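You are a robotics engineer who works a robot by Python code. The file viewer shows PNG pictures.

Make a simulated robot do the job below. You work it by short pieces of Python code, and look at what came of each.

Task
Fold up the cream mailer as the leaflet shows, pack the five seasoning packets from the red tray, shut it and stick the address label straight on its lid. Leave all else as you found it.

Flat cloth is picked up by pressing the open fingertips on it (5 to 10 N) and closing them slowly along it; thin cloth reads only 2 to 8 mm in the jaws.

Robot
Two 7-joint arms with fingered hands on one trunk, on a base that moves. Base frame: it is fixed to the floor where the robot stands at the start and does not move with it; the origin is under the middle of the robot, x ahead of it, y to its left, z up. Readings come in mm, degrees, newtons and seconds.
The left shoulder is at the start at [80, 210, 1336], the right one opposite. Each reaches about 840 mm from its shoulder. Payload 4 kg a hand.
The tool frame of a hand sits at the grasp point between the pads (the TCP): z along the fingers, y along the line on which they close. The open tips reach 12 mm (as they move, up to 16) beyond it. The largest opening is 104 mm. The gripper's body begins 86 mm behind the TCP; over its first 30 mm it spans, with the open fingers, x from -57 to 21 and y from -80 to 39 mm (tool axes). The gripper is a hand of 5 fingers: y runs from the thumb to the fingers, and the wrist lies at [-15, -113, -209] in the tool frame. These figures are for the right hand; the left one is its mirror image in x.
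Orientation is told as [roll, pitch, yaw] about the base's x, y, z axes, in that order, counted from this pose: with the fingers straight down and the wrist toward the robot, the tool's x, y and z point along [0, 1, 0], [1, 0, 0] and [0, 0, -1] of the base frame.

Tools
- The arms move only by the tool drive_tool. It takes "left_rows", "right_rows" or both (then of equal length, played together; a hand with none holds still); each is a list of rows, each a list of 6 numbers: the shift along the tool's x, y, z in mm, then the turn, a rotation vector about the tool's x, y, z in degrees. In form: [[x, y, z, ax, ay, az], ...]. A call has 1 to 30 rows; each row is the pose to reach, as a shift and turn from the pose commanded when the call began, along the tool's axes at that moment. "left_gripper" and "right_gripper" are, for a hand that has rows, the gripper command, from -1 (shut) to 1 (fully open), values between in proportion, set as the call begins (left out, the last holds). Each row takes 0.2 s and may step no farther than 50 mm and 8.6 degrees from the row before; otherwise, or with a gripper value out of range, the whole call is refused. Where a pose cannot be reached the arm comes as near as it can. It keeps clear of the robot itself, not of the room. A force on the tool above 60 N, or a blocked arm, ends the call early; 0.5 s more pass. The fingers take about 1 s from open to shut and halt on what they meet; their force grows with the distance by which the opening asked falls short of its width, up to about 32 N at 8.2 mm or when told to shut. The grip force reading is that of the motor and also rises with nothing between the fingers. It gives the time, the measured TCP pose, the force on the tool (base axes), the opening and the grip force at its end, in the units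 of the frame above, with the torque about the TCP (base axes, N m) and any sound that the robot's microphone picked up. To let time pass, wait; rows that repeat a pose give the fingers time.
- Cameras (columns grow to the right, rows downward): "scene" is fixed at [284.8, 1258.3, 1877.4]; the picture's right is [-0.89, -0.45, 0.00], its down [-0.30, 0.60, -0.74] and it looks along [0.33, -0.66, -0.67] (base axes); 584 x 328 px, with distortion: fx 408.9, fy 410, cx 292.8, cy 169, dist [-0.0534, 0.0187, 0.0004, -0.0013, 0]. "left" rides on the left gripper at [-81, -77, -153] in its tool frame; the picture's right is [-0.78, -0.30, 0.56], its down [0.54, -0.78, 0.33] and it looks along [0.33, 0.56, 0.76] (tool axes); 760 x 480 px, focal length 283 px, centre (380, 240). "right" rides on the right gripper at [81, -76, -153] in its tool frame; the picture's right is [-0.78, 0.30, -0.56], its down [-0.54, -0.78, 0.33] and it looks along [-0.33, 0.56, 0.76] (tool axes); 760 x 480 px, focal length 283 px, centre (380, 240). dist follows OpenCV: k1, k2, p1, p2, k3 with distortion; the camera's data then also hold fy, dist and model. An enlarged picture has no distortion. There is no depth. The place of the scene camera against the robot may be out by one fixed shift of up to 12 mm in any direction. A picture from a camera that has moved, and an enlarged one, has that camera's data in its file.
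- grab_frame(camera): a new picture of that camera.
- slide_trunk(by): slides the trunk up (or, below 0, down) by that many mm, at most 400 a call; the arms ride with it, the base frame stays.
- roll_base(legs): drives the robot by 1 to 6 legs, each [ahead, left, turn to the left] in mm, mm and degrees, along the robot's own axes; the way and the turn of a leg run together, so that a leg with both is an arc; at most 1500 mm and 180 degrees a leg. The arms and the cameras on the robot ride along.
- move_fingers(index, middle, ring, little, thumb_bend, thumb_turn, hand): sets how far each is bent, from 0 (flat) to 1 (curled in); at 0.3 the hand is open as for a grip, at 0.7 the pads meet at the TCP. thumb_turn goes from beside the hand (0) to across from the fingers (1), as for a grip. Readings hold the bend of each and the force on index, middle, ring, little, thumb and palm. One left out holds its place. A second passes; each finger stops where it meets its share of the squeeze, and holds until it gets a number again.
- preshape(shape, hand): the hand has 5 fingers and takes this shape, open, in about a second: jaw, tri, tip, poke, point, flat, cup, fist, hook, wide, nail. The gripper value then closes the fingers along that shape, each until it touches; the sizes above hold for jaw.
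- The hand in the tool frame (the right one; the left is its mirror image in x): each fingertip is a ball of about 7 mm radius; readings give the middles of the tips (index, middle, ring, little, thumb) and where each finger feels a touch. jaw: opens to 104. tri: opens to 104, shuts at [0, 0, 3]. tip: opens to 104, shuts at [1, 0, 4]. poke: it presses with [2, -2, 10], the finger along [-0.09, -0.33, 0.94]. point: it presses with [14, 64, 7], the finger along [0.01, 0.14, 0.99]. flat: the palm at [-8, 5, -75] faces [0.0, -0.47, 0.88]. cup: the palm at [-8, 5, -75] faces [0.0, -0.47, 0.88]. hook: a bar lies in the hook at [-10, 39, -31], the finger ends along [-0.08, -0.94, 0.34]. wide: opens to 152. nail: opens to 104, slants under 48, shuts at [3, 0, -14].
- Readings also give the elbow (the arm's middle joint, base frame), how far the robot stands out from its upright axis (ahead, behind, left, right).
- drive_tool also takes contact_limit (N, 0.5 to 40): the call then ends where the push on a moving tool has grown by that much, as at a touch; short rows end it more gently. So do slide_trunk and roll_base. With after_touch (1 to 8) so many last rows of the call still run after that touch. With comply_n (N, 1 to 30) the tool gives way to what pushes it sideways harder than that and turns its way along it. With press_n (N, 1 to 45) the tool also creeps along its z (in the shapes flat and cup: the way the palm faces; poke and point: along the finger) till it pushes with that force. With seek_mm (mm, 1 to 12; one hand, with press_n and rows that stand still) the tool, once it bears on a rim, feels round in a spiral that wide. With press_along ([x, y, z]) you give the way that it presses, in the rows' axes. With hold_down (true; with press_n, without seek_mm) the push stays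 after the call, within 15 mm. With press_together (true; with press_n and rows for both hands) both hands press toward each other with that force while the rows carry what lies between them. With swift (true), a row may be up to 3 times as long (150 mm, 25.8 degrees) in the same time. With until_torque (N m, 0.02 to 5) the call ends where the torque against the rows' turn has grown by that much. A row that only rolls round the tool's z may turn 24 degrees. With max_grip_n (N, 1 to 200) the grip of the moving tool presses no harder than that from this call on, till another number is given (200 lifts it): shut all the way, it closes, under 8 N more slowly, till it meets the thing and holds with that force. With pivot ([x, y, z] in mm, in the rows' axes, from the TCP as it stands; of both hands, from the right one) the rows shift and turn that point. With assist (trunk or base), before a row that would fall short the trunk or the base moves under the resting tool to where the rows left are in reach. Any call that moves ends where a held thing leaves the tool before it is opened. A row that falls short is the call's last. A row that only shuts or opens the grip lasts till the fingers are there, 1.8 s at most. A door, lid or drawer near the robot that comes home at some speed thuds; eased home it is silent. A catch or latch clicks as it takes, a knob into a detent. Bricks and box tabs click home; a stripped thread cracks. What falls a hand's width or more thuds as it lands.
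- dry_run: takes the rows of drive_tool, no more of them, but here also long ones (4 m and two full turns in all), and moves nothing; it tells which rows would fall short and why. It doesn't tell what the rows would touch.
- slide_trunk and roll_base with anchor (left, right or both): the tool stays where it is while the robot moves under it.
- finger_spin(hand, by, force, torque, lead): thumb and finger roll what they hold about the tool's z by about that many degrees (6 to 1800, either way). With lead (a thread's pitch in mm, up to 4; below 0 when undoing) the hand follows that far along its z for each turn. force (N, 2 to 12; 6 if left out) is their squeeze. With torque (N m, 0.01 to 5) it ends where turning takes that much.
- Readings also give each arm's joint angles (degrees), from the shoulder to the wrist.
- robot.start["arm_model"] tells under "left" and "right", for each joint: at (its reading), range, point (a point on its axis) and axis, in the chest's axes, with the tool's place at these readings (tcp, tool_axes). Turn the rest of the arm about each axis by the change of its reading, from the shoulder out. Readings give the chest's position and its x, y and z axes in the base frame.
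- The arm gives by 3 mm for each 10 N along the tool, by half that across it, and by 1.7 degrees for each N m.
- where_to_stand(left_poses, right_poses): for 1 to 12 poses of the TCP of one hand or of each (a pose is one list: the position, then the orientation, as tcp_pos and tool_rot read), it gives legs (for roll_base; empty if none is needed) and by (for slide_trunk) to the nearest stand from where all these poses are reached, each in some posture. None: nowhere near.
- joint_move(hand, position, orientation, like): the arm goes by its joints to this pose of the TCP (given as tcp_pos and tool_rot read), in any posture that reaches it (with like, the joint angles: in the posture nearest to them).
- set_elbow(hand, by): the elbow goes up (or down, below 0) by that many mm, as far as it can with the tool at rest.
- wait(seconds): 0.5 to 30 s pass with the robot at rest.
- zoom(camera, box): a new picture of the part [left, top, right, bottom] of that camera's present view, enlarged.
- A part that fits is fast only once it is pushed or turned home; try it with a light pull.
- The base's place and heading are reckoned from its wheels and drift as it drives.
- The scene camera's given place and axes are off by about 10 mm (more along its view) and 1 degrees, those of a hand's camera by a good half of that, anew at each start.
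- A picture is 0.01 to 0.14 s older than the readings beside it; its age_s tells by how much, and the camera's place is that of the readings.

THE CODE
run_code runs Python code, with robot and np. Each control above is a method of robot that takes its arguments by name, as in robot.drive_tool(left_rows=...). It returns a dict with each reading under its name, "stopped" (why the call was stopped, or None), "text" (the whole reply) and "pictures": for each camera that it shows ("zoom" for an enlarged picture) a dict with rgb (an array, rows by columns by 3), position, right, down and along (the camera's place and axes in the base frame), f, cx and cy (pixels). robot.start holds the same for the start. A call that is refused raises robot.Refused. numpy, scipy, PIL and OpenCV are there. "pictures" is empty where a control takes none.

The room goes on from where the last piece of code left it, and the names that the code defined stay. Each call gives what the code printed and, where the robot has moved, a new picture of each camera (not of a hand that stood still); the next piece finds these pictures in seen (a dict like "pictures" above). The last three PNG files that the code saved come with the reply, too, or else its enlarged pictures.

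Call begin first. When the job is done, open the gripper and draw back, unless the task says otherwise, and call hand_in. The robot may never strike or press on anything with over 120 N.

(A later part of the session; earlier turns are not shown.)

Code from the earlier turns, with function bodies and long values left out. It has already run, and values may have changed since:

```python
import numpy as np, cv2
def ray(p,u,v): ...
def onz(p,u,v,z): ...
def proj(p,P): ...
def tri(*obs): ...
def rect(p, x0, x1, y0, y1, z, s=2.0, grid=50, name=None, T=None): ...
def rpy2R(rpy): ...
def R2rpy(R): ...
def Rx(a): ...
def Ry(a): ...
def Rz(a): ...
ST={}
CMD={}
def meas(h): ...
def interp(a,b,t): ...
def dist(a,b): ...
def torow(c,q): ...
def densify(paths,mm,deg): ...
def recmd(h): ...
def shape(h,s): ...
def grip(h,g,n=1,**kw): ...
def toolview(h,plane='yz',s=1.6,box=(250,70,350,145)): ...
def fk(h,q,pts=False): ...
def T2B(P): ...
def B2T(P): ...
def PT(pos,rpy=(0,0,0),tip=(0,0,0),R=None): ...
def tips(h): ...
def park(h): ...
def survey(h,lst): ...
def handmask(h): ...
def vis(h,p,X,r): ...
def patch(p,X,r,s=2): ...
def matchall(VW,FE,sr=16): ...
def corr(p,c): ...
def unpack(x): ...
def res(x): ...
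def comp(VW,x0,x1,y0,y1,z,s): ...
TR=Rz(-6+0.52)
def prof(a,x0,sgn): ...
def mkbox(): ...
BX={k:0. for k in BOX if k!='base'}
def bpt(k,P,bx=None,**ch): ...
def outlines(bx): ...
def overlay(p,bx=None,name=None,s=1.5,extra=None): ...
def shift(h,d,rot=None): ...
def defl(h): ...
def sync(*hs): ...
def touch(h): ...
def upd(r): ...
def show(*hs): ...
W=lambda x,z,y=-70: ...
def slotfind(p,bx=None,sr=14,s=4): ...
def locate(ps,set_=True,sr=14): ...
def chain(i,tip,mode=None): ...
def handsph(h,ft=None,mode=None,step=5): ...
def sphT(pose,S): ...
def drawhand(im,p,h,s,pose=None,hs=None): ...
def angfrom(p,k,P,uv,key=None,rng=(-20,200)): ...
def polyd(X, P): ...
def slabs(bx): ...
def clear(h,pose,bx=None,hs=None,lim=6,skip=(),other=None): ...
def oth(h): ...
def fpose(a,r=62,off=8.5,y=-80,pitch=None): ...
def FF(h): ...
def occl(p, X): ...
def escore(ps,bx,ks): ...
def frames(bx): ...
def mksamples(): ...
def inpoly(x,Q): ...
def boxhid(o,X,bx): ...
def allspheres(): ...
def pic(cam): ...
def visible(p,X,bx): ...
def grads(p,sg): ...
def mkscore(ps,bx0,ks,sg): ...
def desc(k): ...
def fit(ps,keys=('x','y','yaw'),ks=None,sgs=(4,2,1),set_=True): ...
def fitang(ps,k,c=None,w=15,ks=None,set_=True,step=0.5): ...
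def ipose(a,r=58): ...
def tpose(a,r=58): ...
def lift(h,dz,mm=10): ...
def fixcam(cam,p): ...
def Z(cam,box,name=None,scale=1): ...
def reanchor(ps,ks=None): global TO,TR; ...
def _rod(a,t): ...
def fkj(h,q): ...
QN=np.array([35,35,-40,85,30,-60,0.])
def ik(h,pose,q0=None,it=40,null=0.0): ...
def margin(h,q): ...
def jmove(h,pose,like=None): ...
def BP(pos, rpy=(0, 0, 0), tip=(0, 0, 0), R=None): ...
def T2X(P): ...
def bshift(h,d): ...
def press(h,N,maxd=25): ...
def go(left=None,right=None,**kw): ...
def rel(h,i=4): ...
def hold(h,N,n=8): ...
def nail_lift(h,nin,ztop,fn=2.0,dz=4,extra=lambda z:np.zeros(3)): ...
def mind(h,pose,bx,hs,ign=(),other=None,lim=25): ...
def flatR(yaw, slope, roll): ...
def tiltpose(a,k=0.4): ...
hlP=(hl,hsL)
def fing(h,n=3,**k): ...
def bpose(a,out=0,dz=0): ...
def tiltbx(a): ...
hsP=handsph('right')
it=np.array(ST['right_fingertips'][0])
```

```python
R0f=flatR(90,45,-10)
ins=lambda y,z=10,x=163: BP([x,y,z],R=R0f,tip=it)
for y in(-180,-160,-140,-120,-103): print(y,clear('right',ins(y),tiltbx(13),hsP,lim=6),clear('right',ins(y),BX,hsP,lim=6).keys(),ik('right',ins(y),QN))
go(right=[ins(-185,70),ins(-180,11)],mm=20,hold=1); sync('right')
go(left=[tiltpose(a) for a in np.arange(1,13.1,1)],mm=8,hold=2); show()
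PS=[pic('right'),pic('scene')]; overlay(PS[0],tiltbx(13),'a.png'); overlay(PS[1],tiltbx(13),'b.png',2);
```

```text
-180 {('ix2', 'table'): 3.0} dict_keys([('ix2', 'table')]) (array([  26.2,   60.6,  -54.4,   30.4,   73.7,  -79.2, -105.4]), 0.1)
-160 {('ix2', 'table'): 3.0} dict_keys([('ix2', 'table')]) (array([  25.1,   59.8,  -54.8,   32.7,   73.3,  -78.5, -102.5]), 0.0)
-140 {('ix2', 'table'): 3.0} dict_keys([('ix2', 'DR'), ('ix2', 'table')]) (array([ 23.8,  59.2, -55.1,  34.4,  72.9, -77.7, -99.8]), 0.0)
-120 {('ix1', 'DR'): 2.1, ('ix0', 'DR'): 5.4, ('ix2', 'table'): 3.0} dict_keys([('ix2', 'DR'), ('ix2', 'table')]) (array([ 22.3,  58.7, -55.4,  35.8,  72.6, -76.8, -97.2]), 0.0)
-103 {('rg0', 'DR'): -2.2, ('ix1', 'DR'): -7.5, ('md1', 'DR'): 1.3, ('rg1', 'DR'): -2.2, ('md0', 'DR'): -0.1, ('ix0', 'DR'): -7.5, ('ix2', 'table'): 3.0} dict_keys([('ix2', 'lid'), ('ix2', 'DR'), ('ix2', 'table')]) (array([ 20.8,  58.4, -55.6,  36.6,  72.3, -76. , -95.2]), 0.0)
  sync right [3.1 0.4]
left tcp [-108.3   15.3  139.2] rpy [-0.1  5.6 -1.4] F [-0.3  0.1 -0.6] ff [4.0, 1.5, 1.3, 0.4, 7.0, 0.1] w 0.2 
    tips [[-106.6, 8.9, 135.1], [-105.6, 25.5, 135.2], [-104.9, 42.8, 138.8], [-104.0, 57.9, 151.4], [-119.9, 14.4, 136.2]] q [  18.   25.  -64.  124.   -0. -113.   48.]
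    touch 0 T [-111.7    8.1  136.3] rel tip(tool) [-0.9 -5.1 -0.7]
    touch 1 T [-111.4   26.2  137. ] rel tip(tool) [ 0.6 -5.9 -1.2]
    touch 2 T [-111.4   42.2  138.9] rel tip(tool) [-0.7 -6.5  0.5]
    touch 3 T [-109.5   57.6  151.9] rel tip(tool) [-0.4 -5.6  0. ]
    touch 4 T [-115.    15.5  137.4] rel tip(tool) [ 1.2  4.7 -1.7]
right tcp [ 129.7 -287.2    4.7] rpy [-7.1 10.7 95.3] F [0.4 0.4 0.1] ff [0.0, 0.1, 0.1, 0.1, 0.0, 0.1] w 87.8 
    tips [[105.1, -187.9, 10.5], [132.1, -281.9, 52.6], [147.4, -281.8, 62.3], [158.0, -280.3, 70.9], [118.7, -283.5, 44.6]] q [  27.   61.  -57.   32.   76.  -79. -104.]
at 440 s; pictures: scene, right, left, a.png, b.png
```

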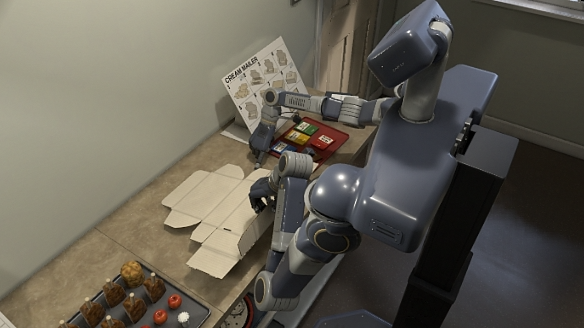

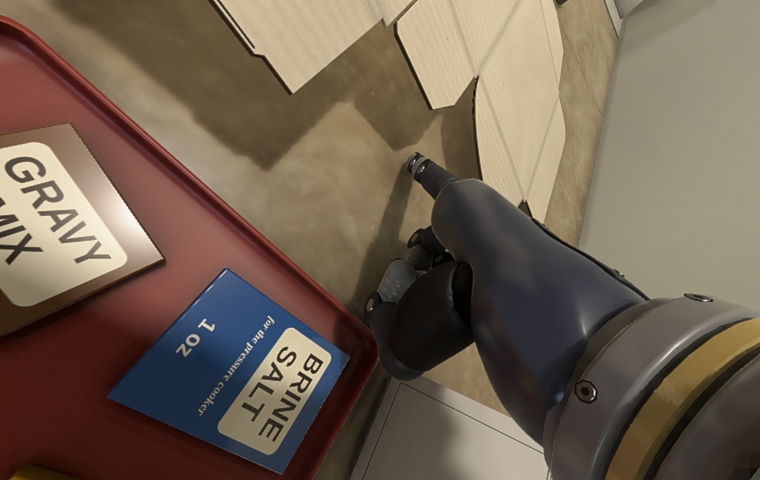

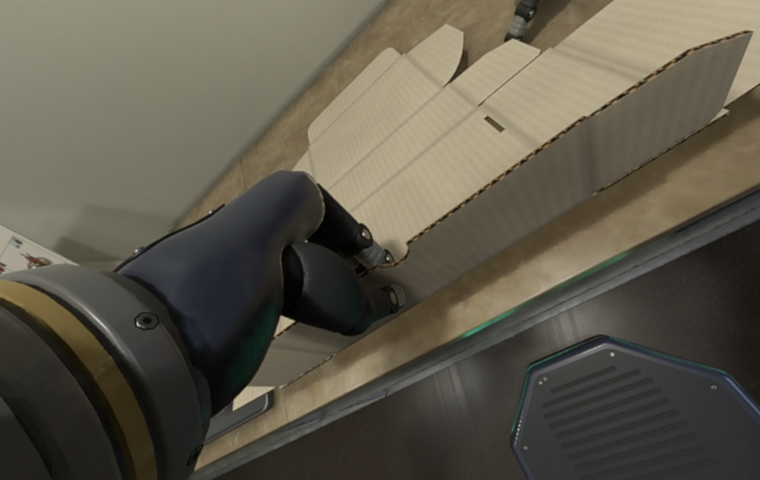

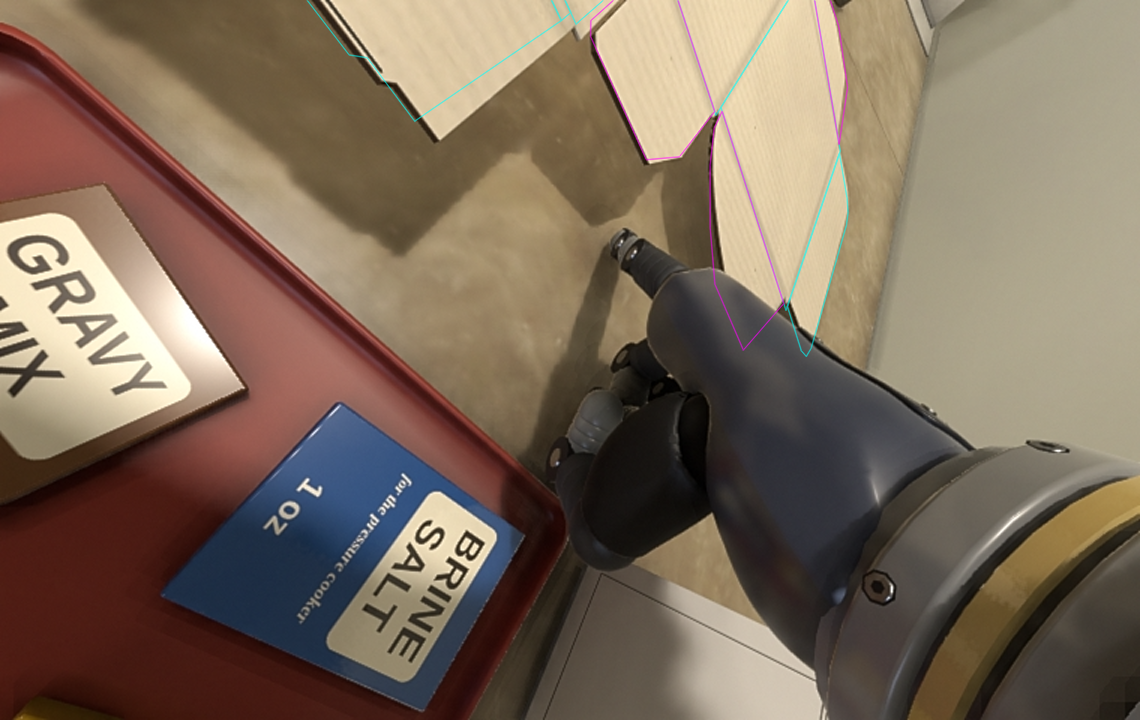

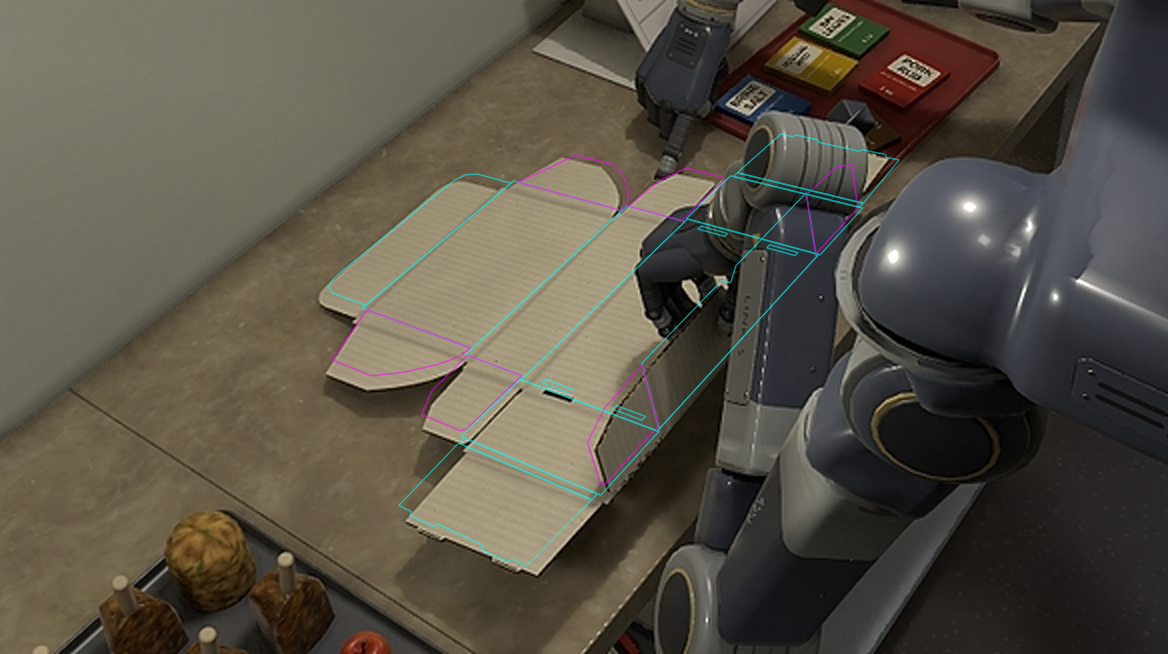

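```python
Ri=flatR(83,43,-10)
pi_=BP([157,-108,11],R=Ri,tip=it); print(clear('right',pi_,tiltbx(11.5),hsP,lim=6))
go(right=[ins(-150,11,160),pi_],mm=8,hold=1); show('right')
overlay(pic('right'),tiltbx(11.5),'a.png')
def lowpose(a):
    p=tiltpose(a); return (p[0],tiltpose(a*1.0-(13-a)*0.6)[1])
go(left=[lowpose(a) for a in np.arange(12,-0.1,-1)],mm=8,hold=2); show()
PS=[pic('right'),pic('scene')]; overlay(PS[1],None,'b.png',2);
```

```text
{('ix1', 'eBR'): -1.3, ('ix0', 'eBR'): -1.3, ('ix2', 'DR'): 4.7, ('ix1', 'DR'): -1.0, ('ix0', 'DR'): 3.9, ('ix2', 'table'): 4.0}
right tcp [ 111.1 -220.     3. ] rpy [-7.5  8.3 88.1] F [ 2.5 -1.2 -2.6] ff [3.9, 0.1, 0.1, 0.1, 0.1, 0.1] w 92.4 
    tips [[97.4, -112.4, 20.3], [113.8, -217.1, 51.1], [128.9, -219.3, 60.8], [139.5, -219.4, 69.5], [100.3, -216.6, 43.0]] q [ 30.  54. -60.  49.  72. -74. -85.]
    touch 0 T [  92.6 -132.5   39.1] rel tip(tool) [  2.1 -22.8 -16.1]
left tcp [-130.5   14.2   44.8] rpy [ 0.  -3.1 -1.5] F [-0.1 -0.5  1. ] ff [4.5, 1.6, 0.7, 0.0, 7.5, 0.0] w 0.2 
    tips [[-128.4, 7.9, 40.8], [-128.2, 23.6, 42.5], [-128.4, 42.2, 44.8], [-127.2, 56.5, 58.4], [-141.1, 13.1, 41.3]] q [ 25. -25. -56. 120. -36. -67.  23.]
    touch 0 T [-132.2    7.4   40.7] rel tip(tool) [-0.6 -3.8 -0.1]
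    touch 1 T [-133.5   24.1   42. ] rel tip(tool) [ 0.4 -5.3  0.2]
    touch 2 T [-134.6   40.6   44.3] rel tip(tool) [-1.7 -6.2  0.1]
    touch 4 T [-136.4   14.2   41.8] rel tip(tool) [ 1.2  4.7 -0.2]
right tcp [ 110.8 -220.2    3.5] rpy [-7.4  8.3 88.3] F [ 0.3 -0.1  0.2] ff [0.0, 0.0, 0.0, 0.1, 0.0, 0.0] w 86.5 
    tips [[98.2, -120.4, 12.7], [113.6, -217.3, 51.6], [128.7, -219.5, 61.3], [139.3, -219.5, 70.0], [100.1, -216.9, 43.5]] q [ 29.  54. -60.  49.  73. -74. -86.]
at 446 s; pictures: scene, right, left, a.png, b.png
```

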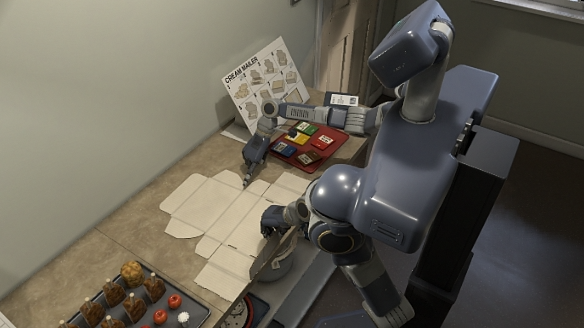

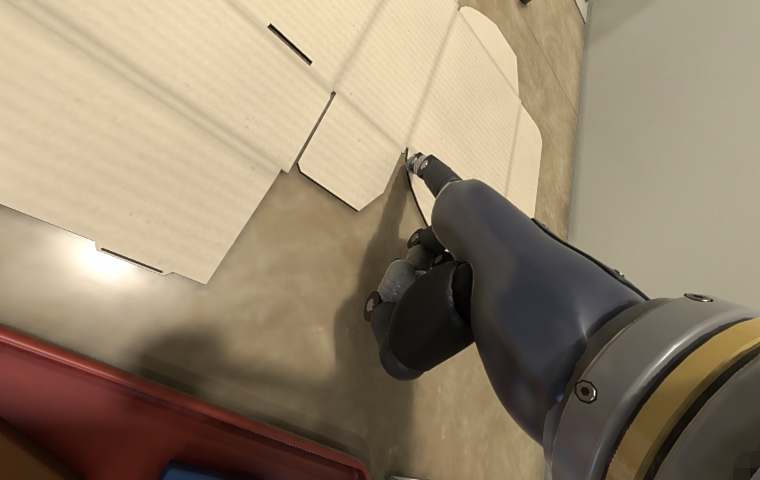

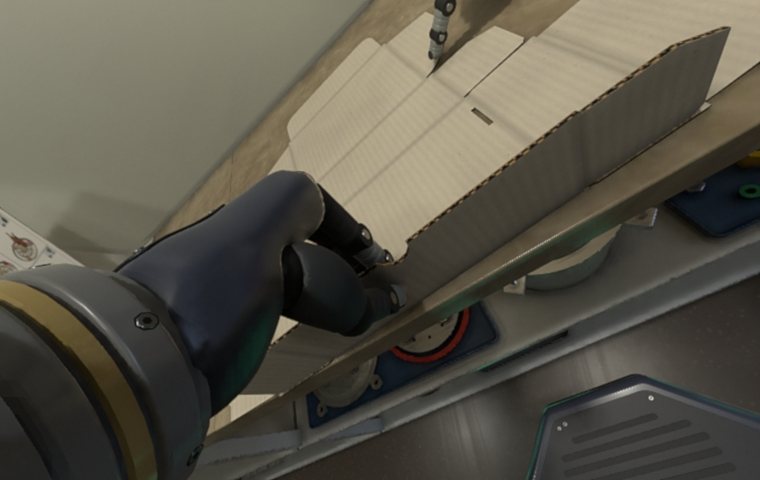

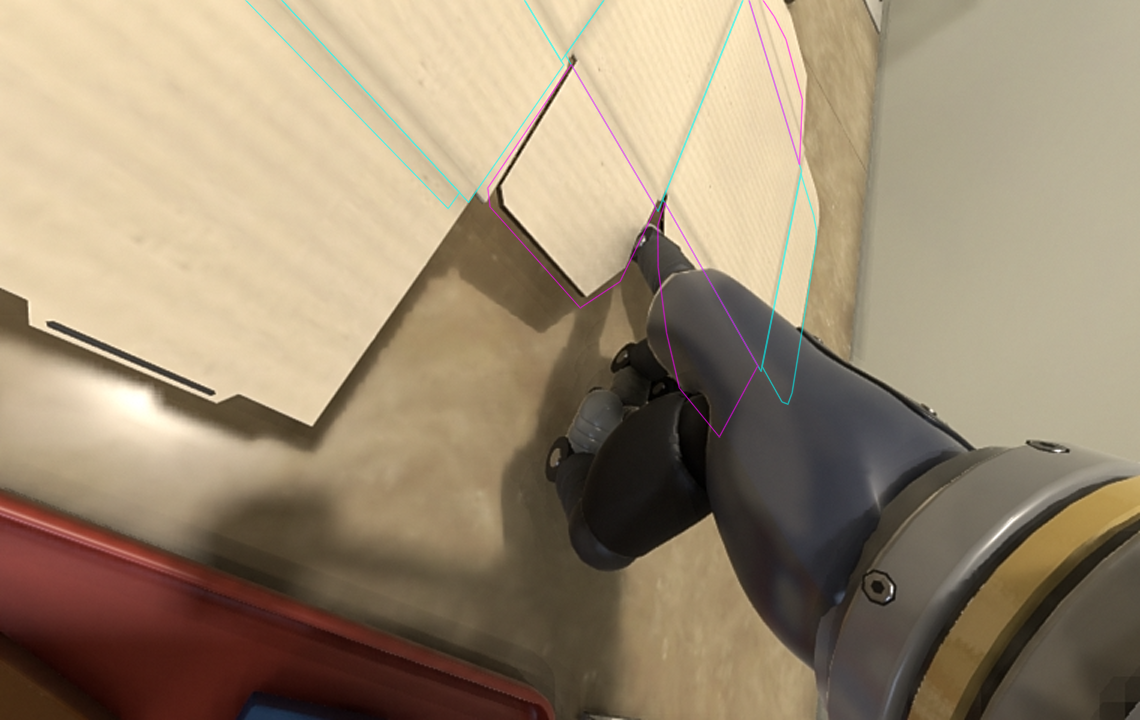

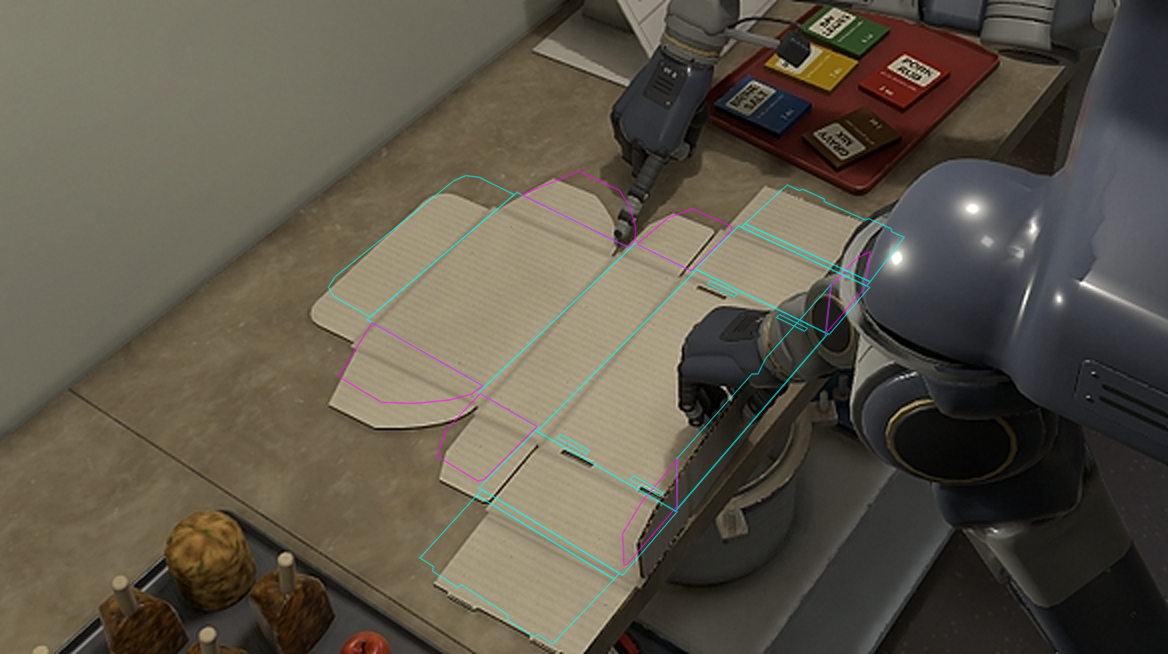

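```python
go(right=bshift('right',[0,-40,80]),mm=15)
shape('right','nail'); grip('right',-0.2,1,hold=6); fing('right',index=1.0)
tt=np.array(ST['right_fingertips'][4]); hsR=handsph('right',mode='nail')
go(right=BP([170,-200,90],[0,0,55]),hold=1)
grip('left',-0.5,1,hold=4,max_grip_n=200)
BX.update(yaw=4.,x=-56,y=-3); PS=[pic('right'),pic('scene'),pic('left')]; fit(PS,('x','y','yaw'),sgs=(8,4,2,1)); fitang(PS,'F'); overlay(PS[0],None,'a.png'); overlay(PS[1],None,'b.png',2);
```

```text
fing 2 [[6.0, -3.8, -58.2], [-8.8, -4.0, -47.3], [-25.0, -7.7, -54.9], [-36.6, -7.2, -61.8], [1.8, -28.7, -15.7]]
fit {'x': -60.0, 'y': -3.0, 'yaw': 3.7} score 0.62 n 1324
fit F 89.0 score 0.53 med 0.18 n 192
at 459 s; pictures: scene, right, left, a.png, b.png
```

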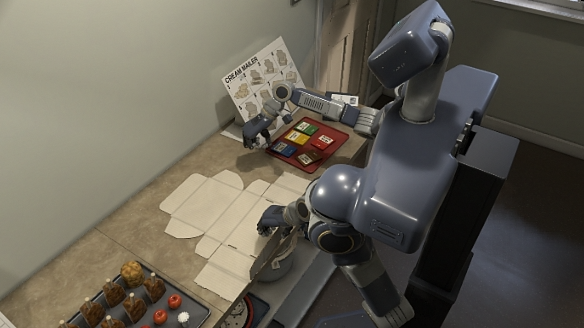

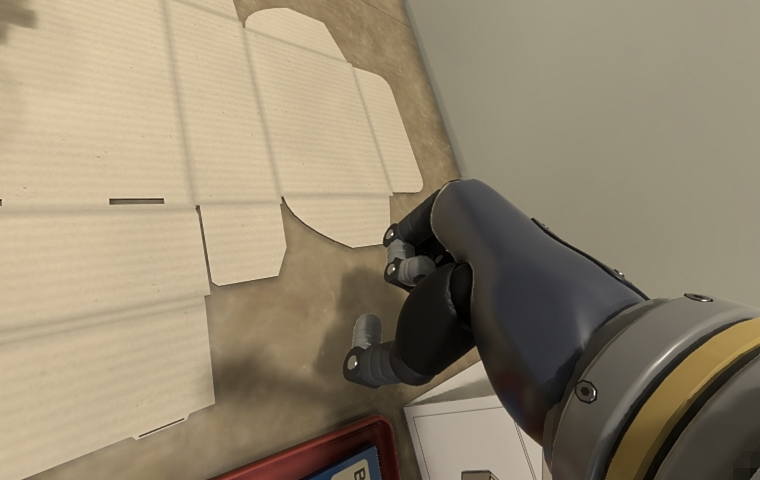

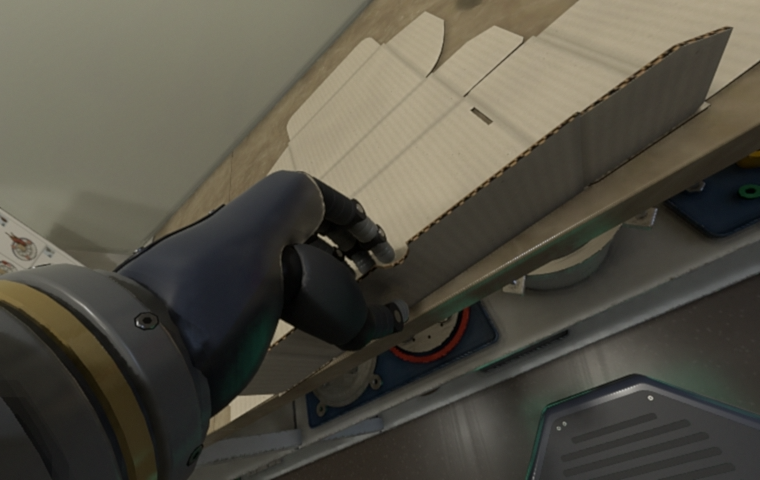

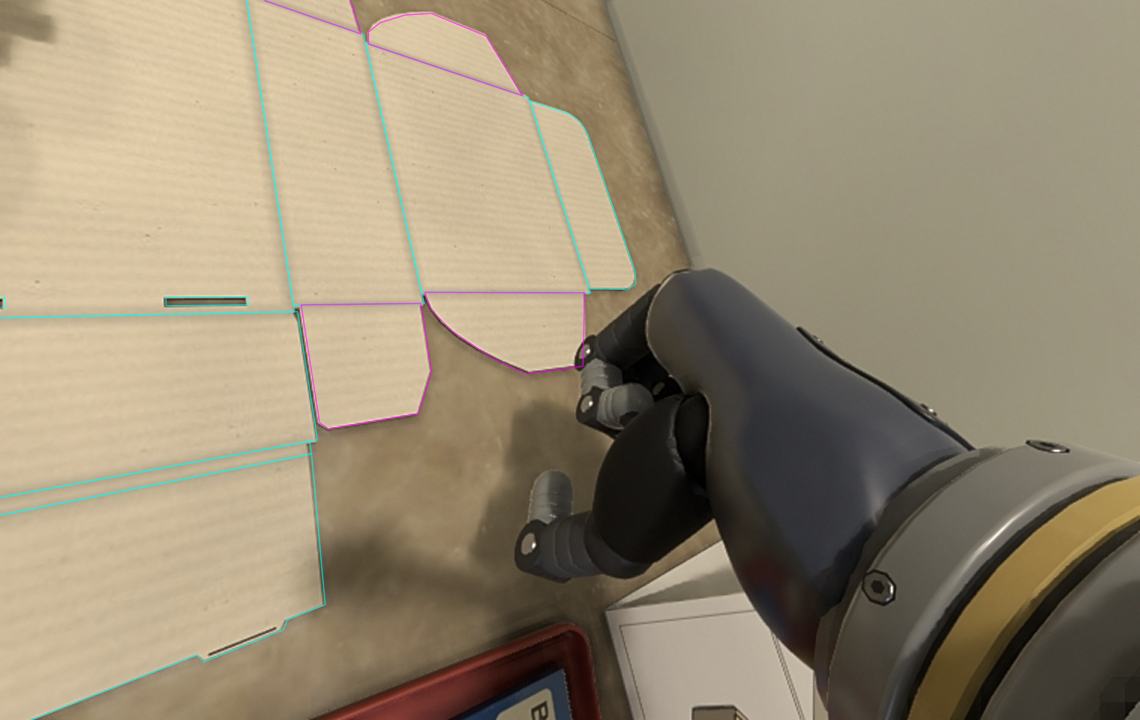

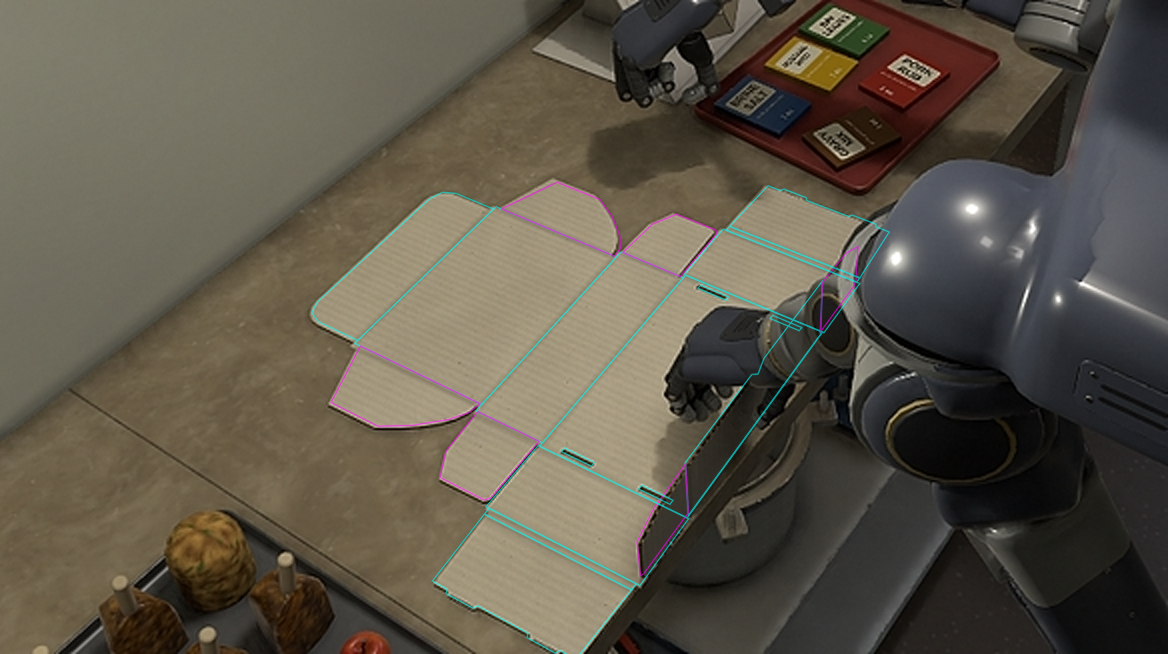

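```python
g=np.array([-74.3,22,48.])
go(left=BP(g),mm=3,hold=1); grip('left',-1,1,hold=4,max_grip_n=12)
BX.update(yaw=-1.5,x=-56,y=-5); go(left=BP(g),mm=3,deg=1,hold=2)
PS=[pic('right'),pic('scene'),pic('left')]; fit(PS,('x','y','yaw'),sgs=(8,4,2,1))
g=T2X(B2T(CMD['left'][0])); Rg=Rz(-BX['yaw'])@TR.T@CMD['left'][1]
def tiltpose(a,k=0.4):
    c=np.array([355,0,0]); return BP(c+Ry(a)@(g-c),R=Ry(a*k)@Rg)
Rh=Rz(72)@rpy2R([0,-12,0]); hd=Rz(72)[:,0]
hk=lambda out,z=11: BP(np.array([216,-155,z])-out*hd,R=Rh,tip=tt)
for o in(30,0): print(clear('right',hk(o),tiltbx(12),hsR,lim=8),ik('right',hk(o)))
go(left=[tiltpose(a) for a in np.arange(1,13.6,1.5)],mm=10,hold=2)
go(right=[hk(95,60),hk(85,30),hk(40,11)],mm=15,hold=2); show()
PS=[pic('right'),pic('scene')]; overlay(PS[0],tiltbx(12),'a.png'); overlay(PS[1],tiltbx(12),'b.png',2);
```

```text
fit {'x': -55.5, 'y': 5.1, 'yaw': 5.9} score 0.65 n 1313
{('md2', 'DR'): -3.8, ('ix1', 'DR'): 1.2, ('md1', 'DR'): -3.8, ('rg1', 'DR'): 6.9, ('rg2', 'DR'): 7.0, ('md0', 'DR'): 3.1, ('ix0', 'DR'): 4.6, ('ix2', 'DR'): 1.2, ('th2', 'table'): 2.4, ('th1', 'table'): 2.4, ('wrist', 'leaflet'): -0.9} (array([   5.1,   65. ,  -44. ,    4. ,   95.8,  -67.8, -101.6]), 5.1)
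{('md0', 'lid'): 4.3, ('md1', 'lid'): 4.3, ('ix1', 'lid'): 6.1, ('ix0', 'lid'): 6.1, ('md2', 'DR'): -3.6, ('ix1', 'DR'): 1.4, ('th2', 'DR'): 7.5, ('md1', 'DR'): -3.6, ('rg1', 'DR'): 5.9, ('rg2', 'DR'): 5.9, ('md0', 'DR'): 3.3, ('ix0', 'DR'): 4.7, ('th1', 'DR'): 1.3, ('ix2', 'DR'): 1.4, ('th2', 'table'): 2.4, ('th1', 'table'): 2.4} (array([  2. ,  65.1, -43.4,   4. ,  95.6, -65. , -99.7]), 8.1)
left tcp [-108.    20.6  142.4] rpy [-0.8  5.2 -1.1] F [ 0.2 -0.2 -1.2] ff [6.1, 2.4, 0.9, 0.2, 9.5, 0.0] w 0.0 
    tips [[-103.3, 14.8, 137.2], [-104.0, 31.7, 138.3], [-105.0, 48.9, 141.7], [-105.4, 63.9, 153.3], [-117.1, 20.4, 141.0]] q [  19.   26.  -65.  125.    0. -113.   48.]
    touch 0 T [-107.9   14.7  138.8] rel tip(tool) [-0.2 -4.7 -1.1]
    touch 1 T [-109.7   30.8  139.3] rel tip(tool) [-1.  -5.7 -0.5]
    touch 2 T [-110.9   47.1  141.8] rel tip(tool) [-1.9 -5.9  0.4]
    touch 4 T [-111.6   20.8  140. ] rel tip(tool) [0.5 5.6 0.5]
right tcp [ 175.  -134.4    4.3] rpy [  0.  -12.2  77.9] F [ 0.1 -0.6  0.2] ff [0.1, 0.1, 0.1, 0.0, 0.0, 0.1] w 34.6 
    tips [[165.8, -148.8, 60.4], [180.7, -149.9, 49.7], [195.4, -158.4, 56.3], [206.6, -161.7, 63.2], [166.7, -164.7, 13.6]] q [   5.   66.  -40.    2.   92.  -70. -103.]
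at 471 s; pictures: scene, right, left, a.png, b.png
```

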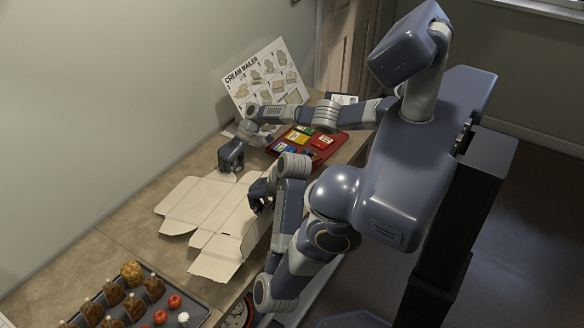

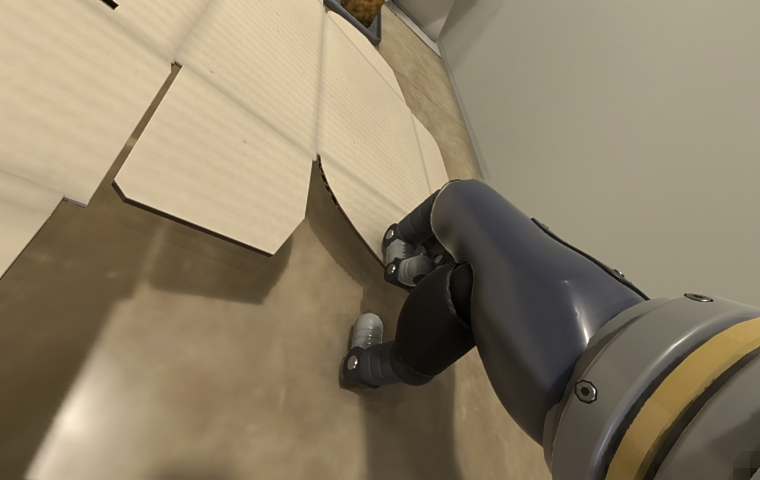

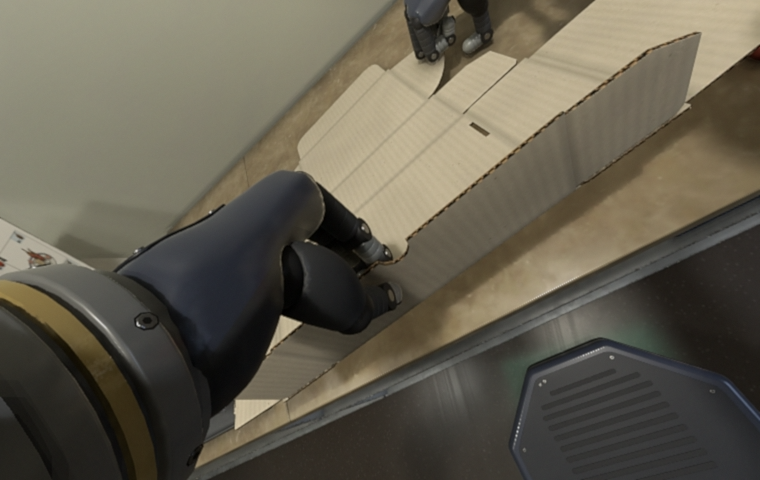

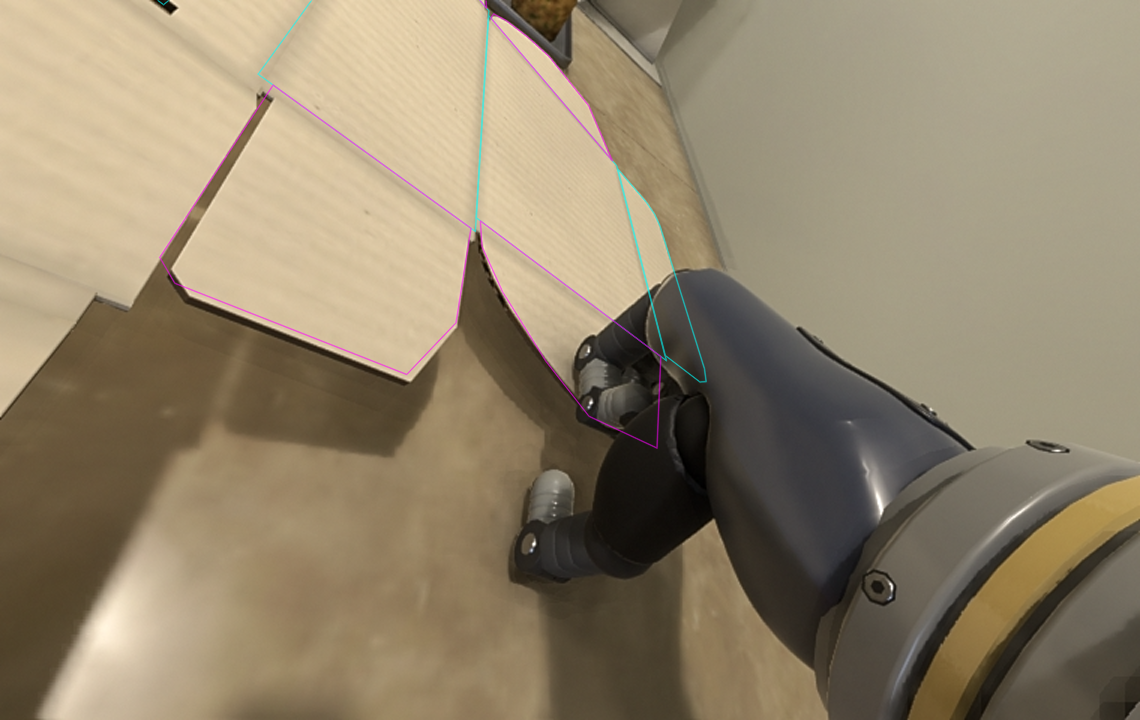

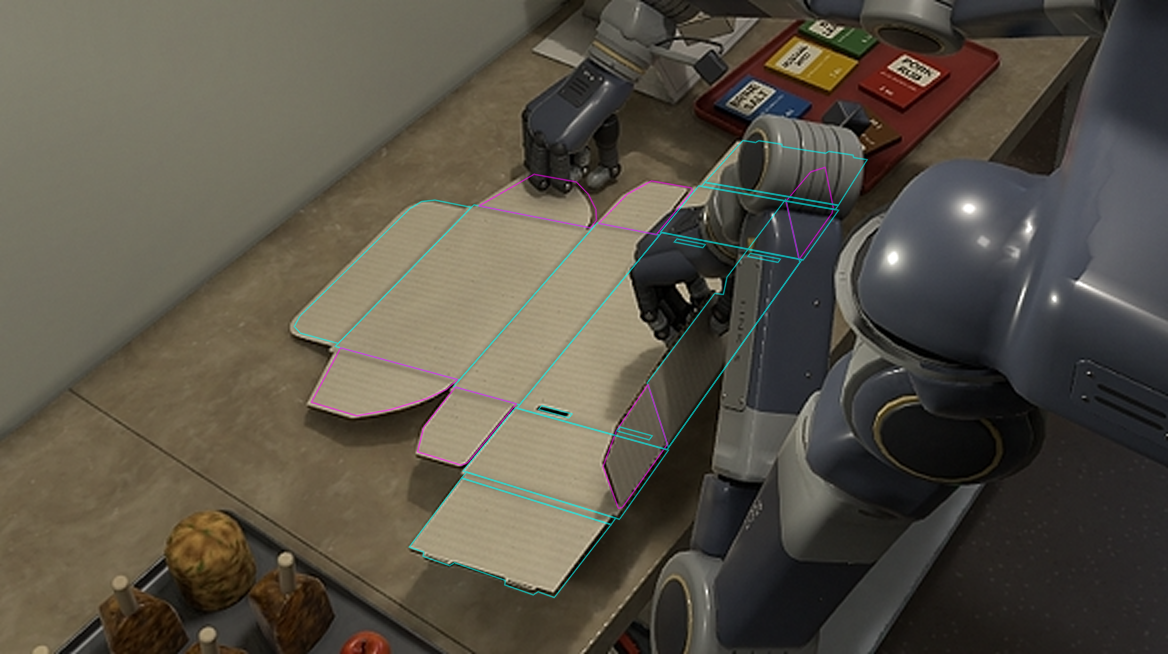

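```python
CMD['right']=meas('right'); go(right=shift('right',[-15,-25,25]),mm=10); go(right=shift('right',[-50,-25,25]),mm=15)
p,R=CMD['left']; go(left=(p,Rz(-7.5)@R),deg=1.0,hold=3)
# tilted-state fit
B0=dict(BX); gT=B2T(CMD['left'][0]); BX.update(yaw=B0['yaw']-7.5); o=Rz(B0['yaw'])@g-Rz(BX['yaw'])@g; BX['x']+=o[0]; BX['y']+=o[1]; B1=dict(BX)
BX.update(tiltbx(12.5)); BX.update(B=2.)
PS=[pic('right'),pic('scene'),pic('left')]; fit(PS,('x','y','yaw','z','tilt','B'),sgs=(8,4,2,1),ks=['base','SL','IL','eBL','eBR','DL','DR','tuck'])
overlay(PS[0],None,'a.png'); overlay(PS[1],None,'b.png',2); print(bpt('DR',[[216,-166,-1.5],[260,-166,-1.5],[216,-100,0]]))
```

```text
fit {'x': -45.2, 'y': 2.5, 'yaw': 3.9, 'z': 76.0, 'tilt': 15.6, 'B': 4.3} score 0.71 n 873
[[ 174.9 -148.8   24.6]
 [ 218.  -145.9   15.9]
 [ 171.6  -83.1   30. ]]
at 476 s; pictures: scene, right, left, a.png, b.png
```

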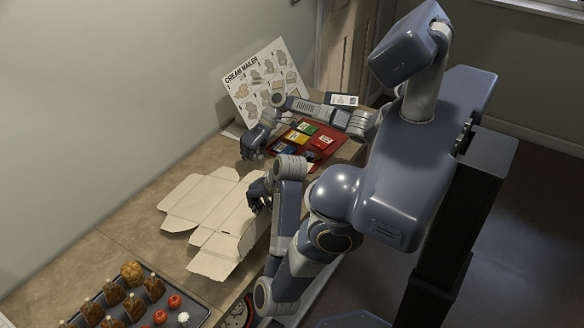

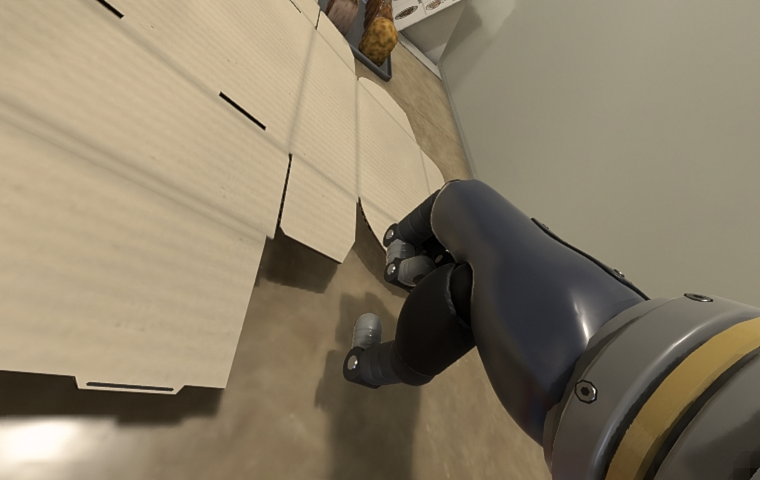

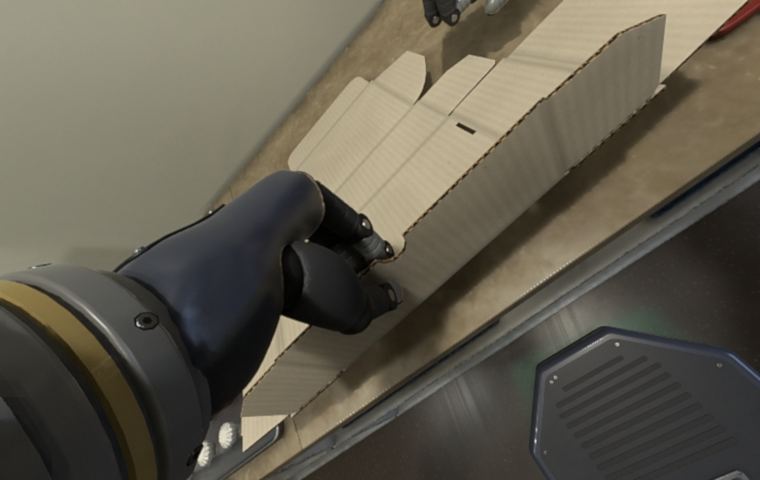

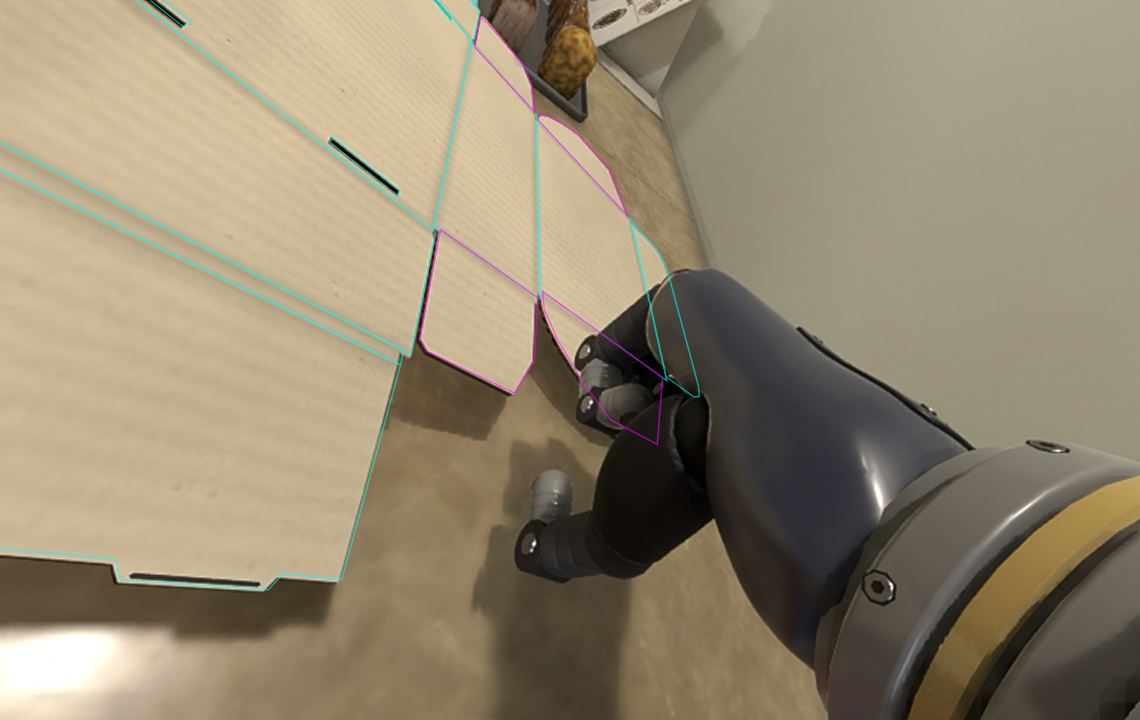

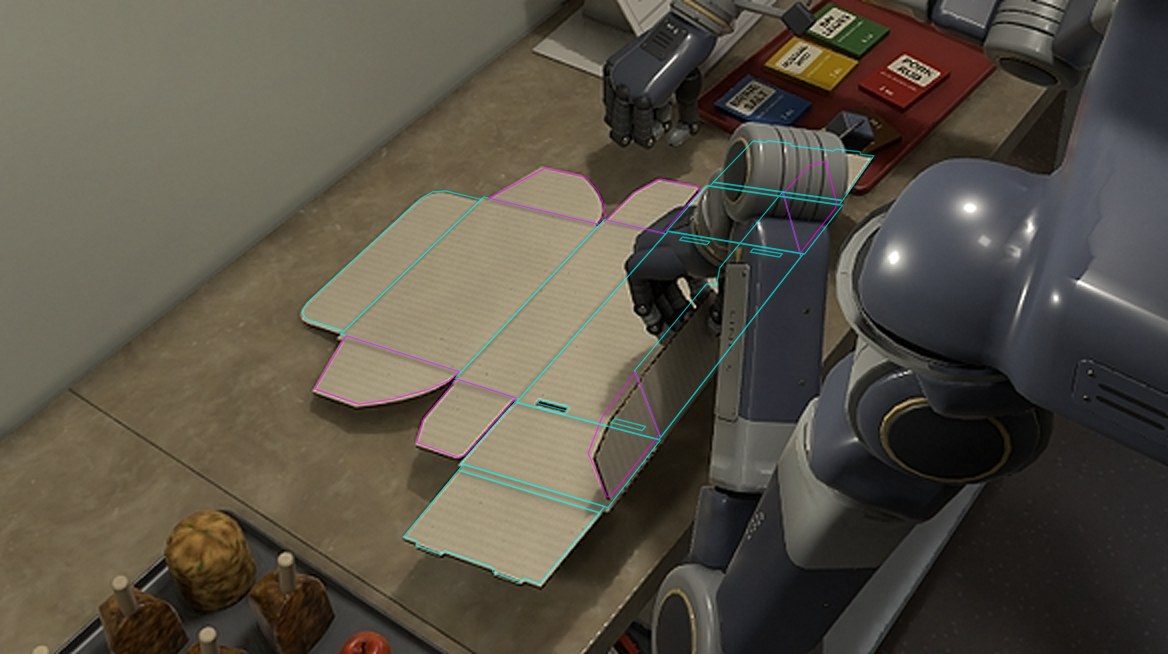

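```python
Rh=Rz(60)@rpy2R([0,-13,0]); hd=Rz(60)[:,0]
e=bpt('DR',[207,-165,-1.5]); print(e)
hk=lambda out,z=11.5: PT(np.array([e[0],e[1],z])+(10-out)*hd,R=Rh,tip=tt)
ok=True
for o,z in((45,50),(30,11.5),(0,11.5)):
    c=clear('right',hk(o,z),BX,hsR,lim=5); q,er=ik('right',hk(o,z)); print(c,q,er); ok&=er<1 and min(c.values(),default=9)>-3
if ok:
    go(right=[hk(45,50),hk(32,25),hk(30)],mm=10,hold=1); sync('right'); go(right=hk(0),mm=4,hold=2); show('right')
    p=pic('right'); overlay(p,None,'a.png')
```

```text
[ 166.1 -148.4   26.4]
{} [ 24.1  50.7 -47.4  45.8  79.8 -59.6 -67.1] 0.0
{('md2', 'DR'): -2.8, ('md1', 'DR'): -2.8, ('ix2', 'DR'): 2.2, ('ix1', 'DR'): 2.2, ('th2', 'table'): 2.5, ('th1', 'table'): 2.5} [ 18.6  50.7 -45.5  35.9  83.1 -55.4 -74.4] 0.0
{('md2', 'DR'): -1.1, ('ix1', 'DR'): 4.0, ('md1', 'DR'): -1.1, ('th1', 'DR'): 2.1, ('ix2', 'DR'): 4.0, ('th2', 'table'): 2.5, ('th1', 'table'): 2.5} [ 12.7  53.7 -44.2  29.4  85.  -53.1 -75.5] 0.3
  sync right [1.7 0.4]
right tcp [ 189.1 -113.     1.7] rpy [ -0.1 -12.9  60.1] F [-0.3  0.4  0.3] ff [0.0, 0.0, 0.0, 0.0, 0.0, 0.1] w 34.6 
    tips [[175.5, -124.5, 57.6], [189.5, -129.9, 46.9], [200.9, -142.6, 53.5], [210.4, -149.3, 60.4], [171.8, -139.4, 10.6]] q [ 13.  54. -44.  30.  84. -53. -75.]
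at 482 s; pictures: scene, right, a.png
```

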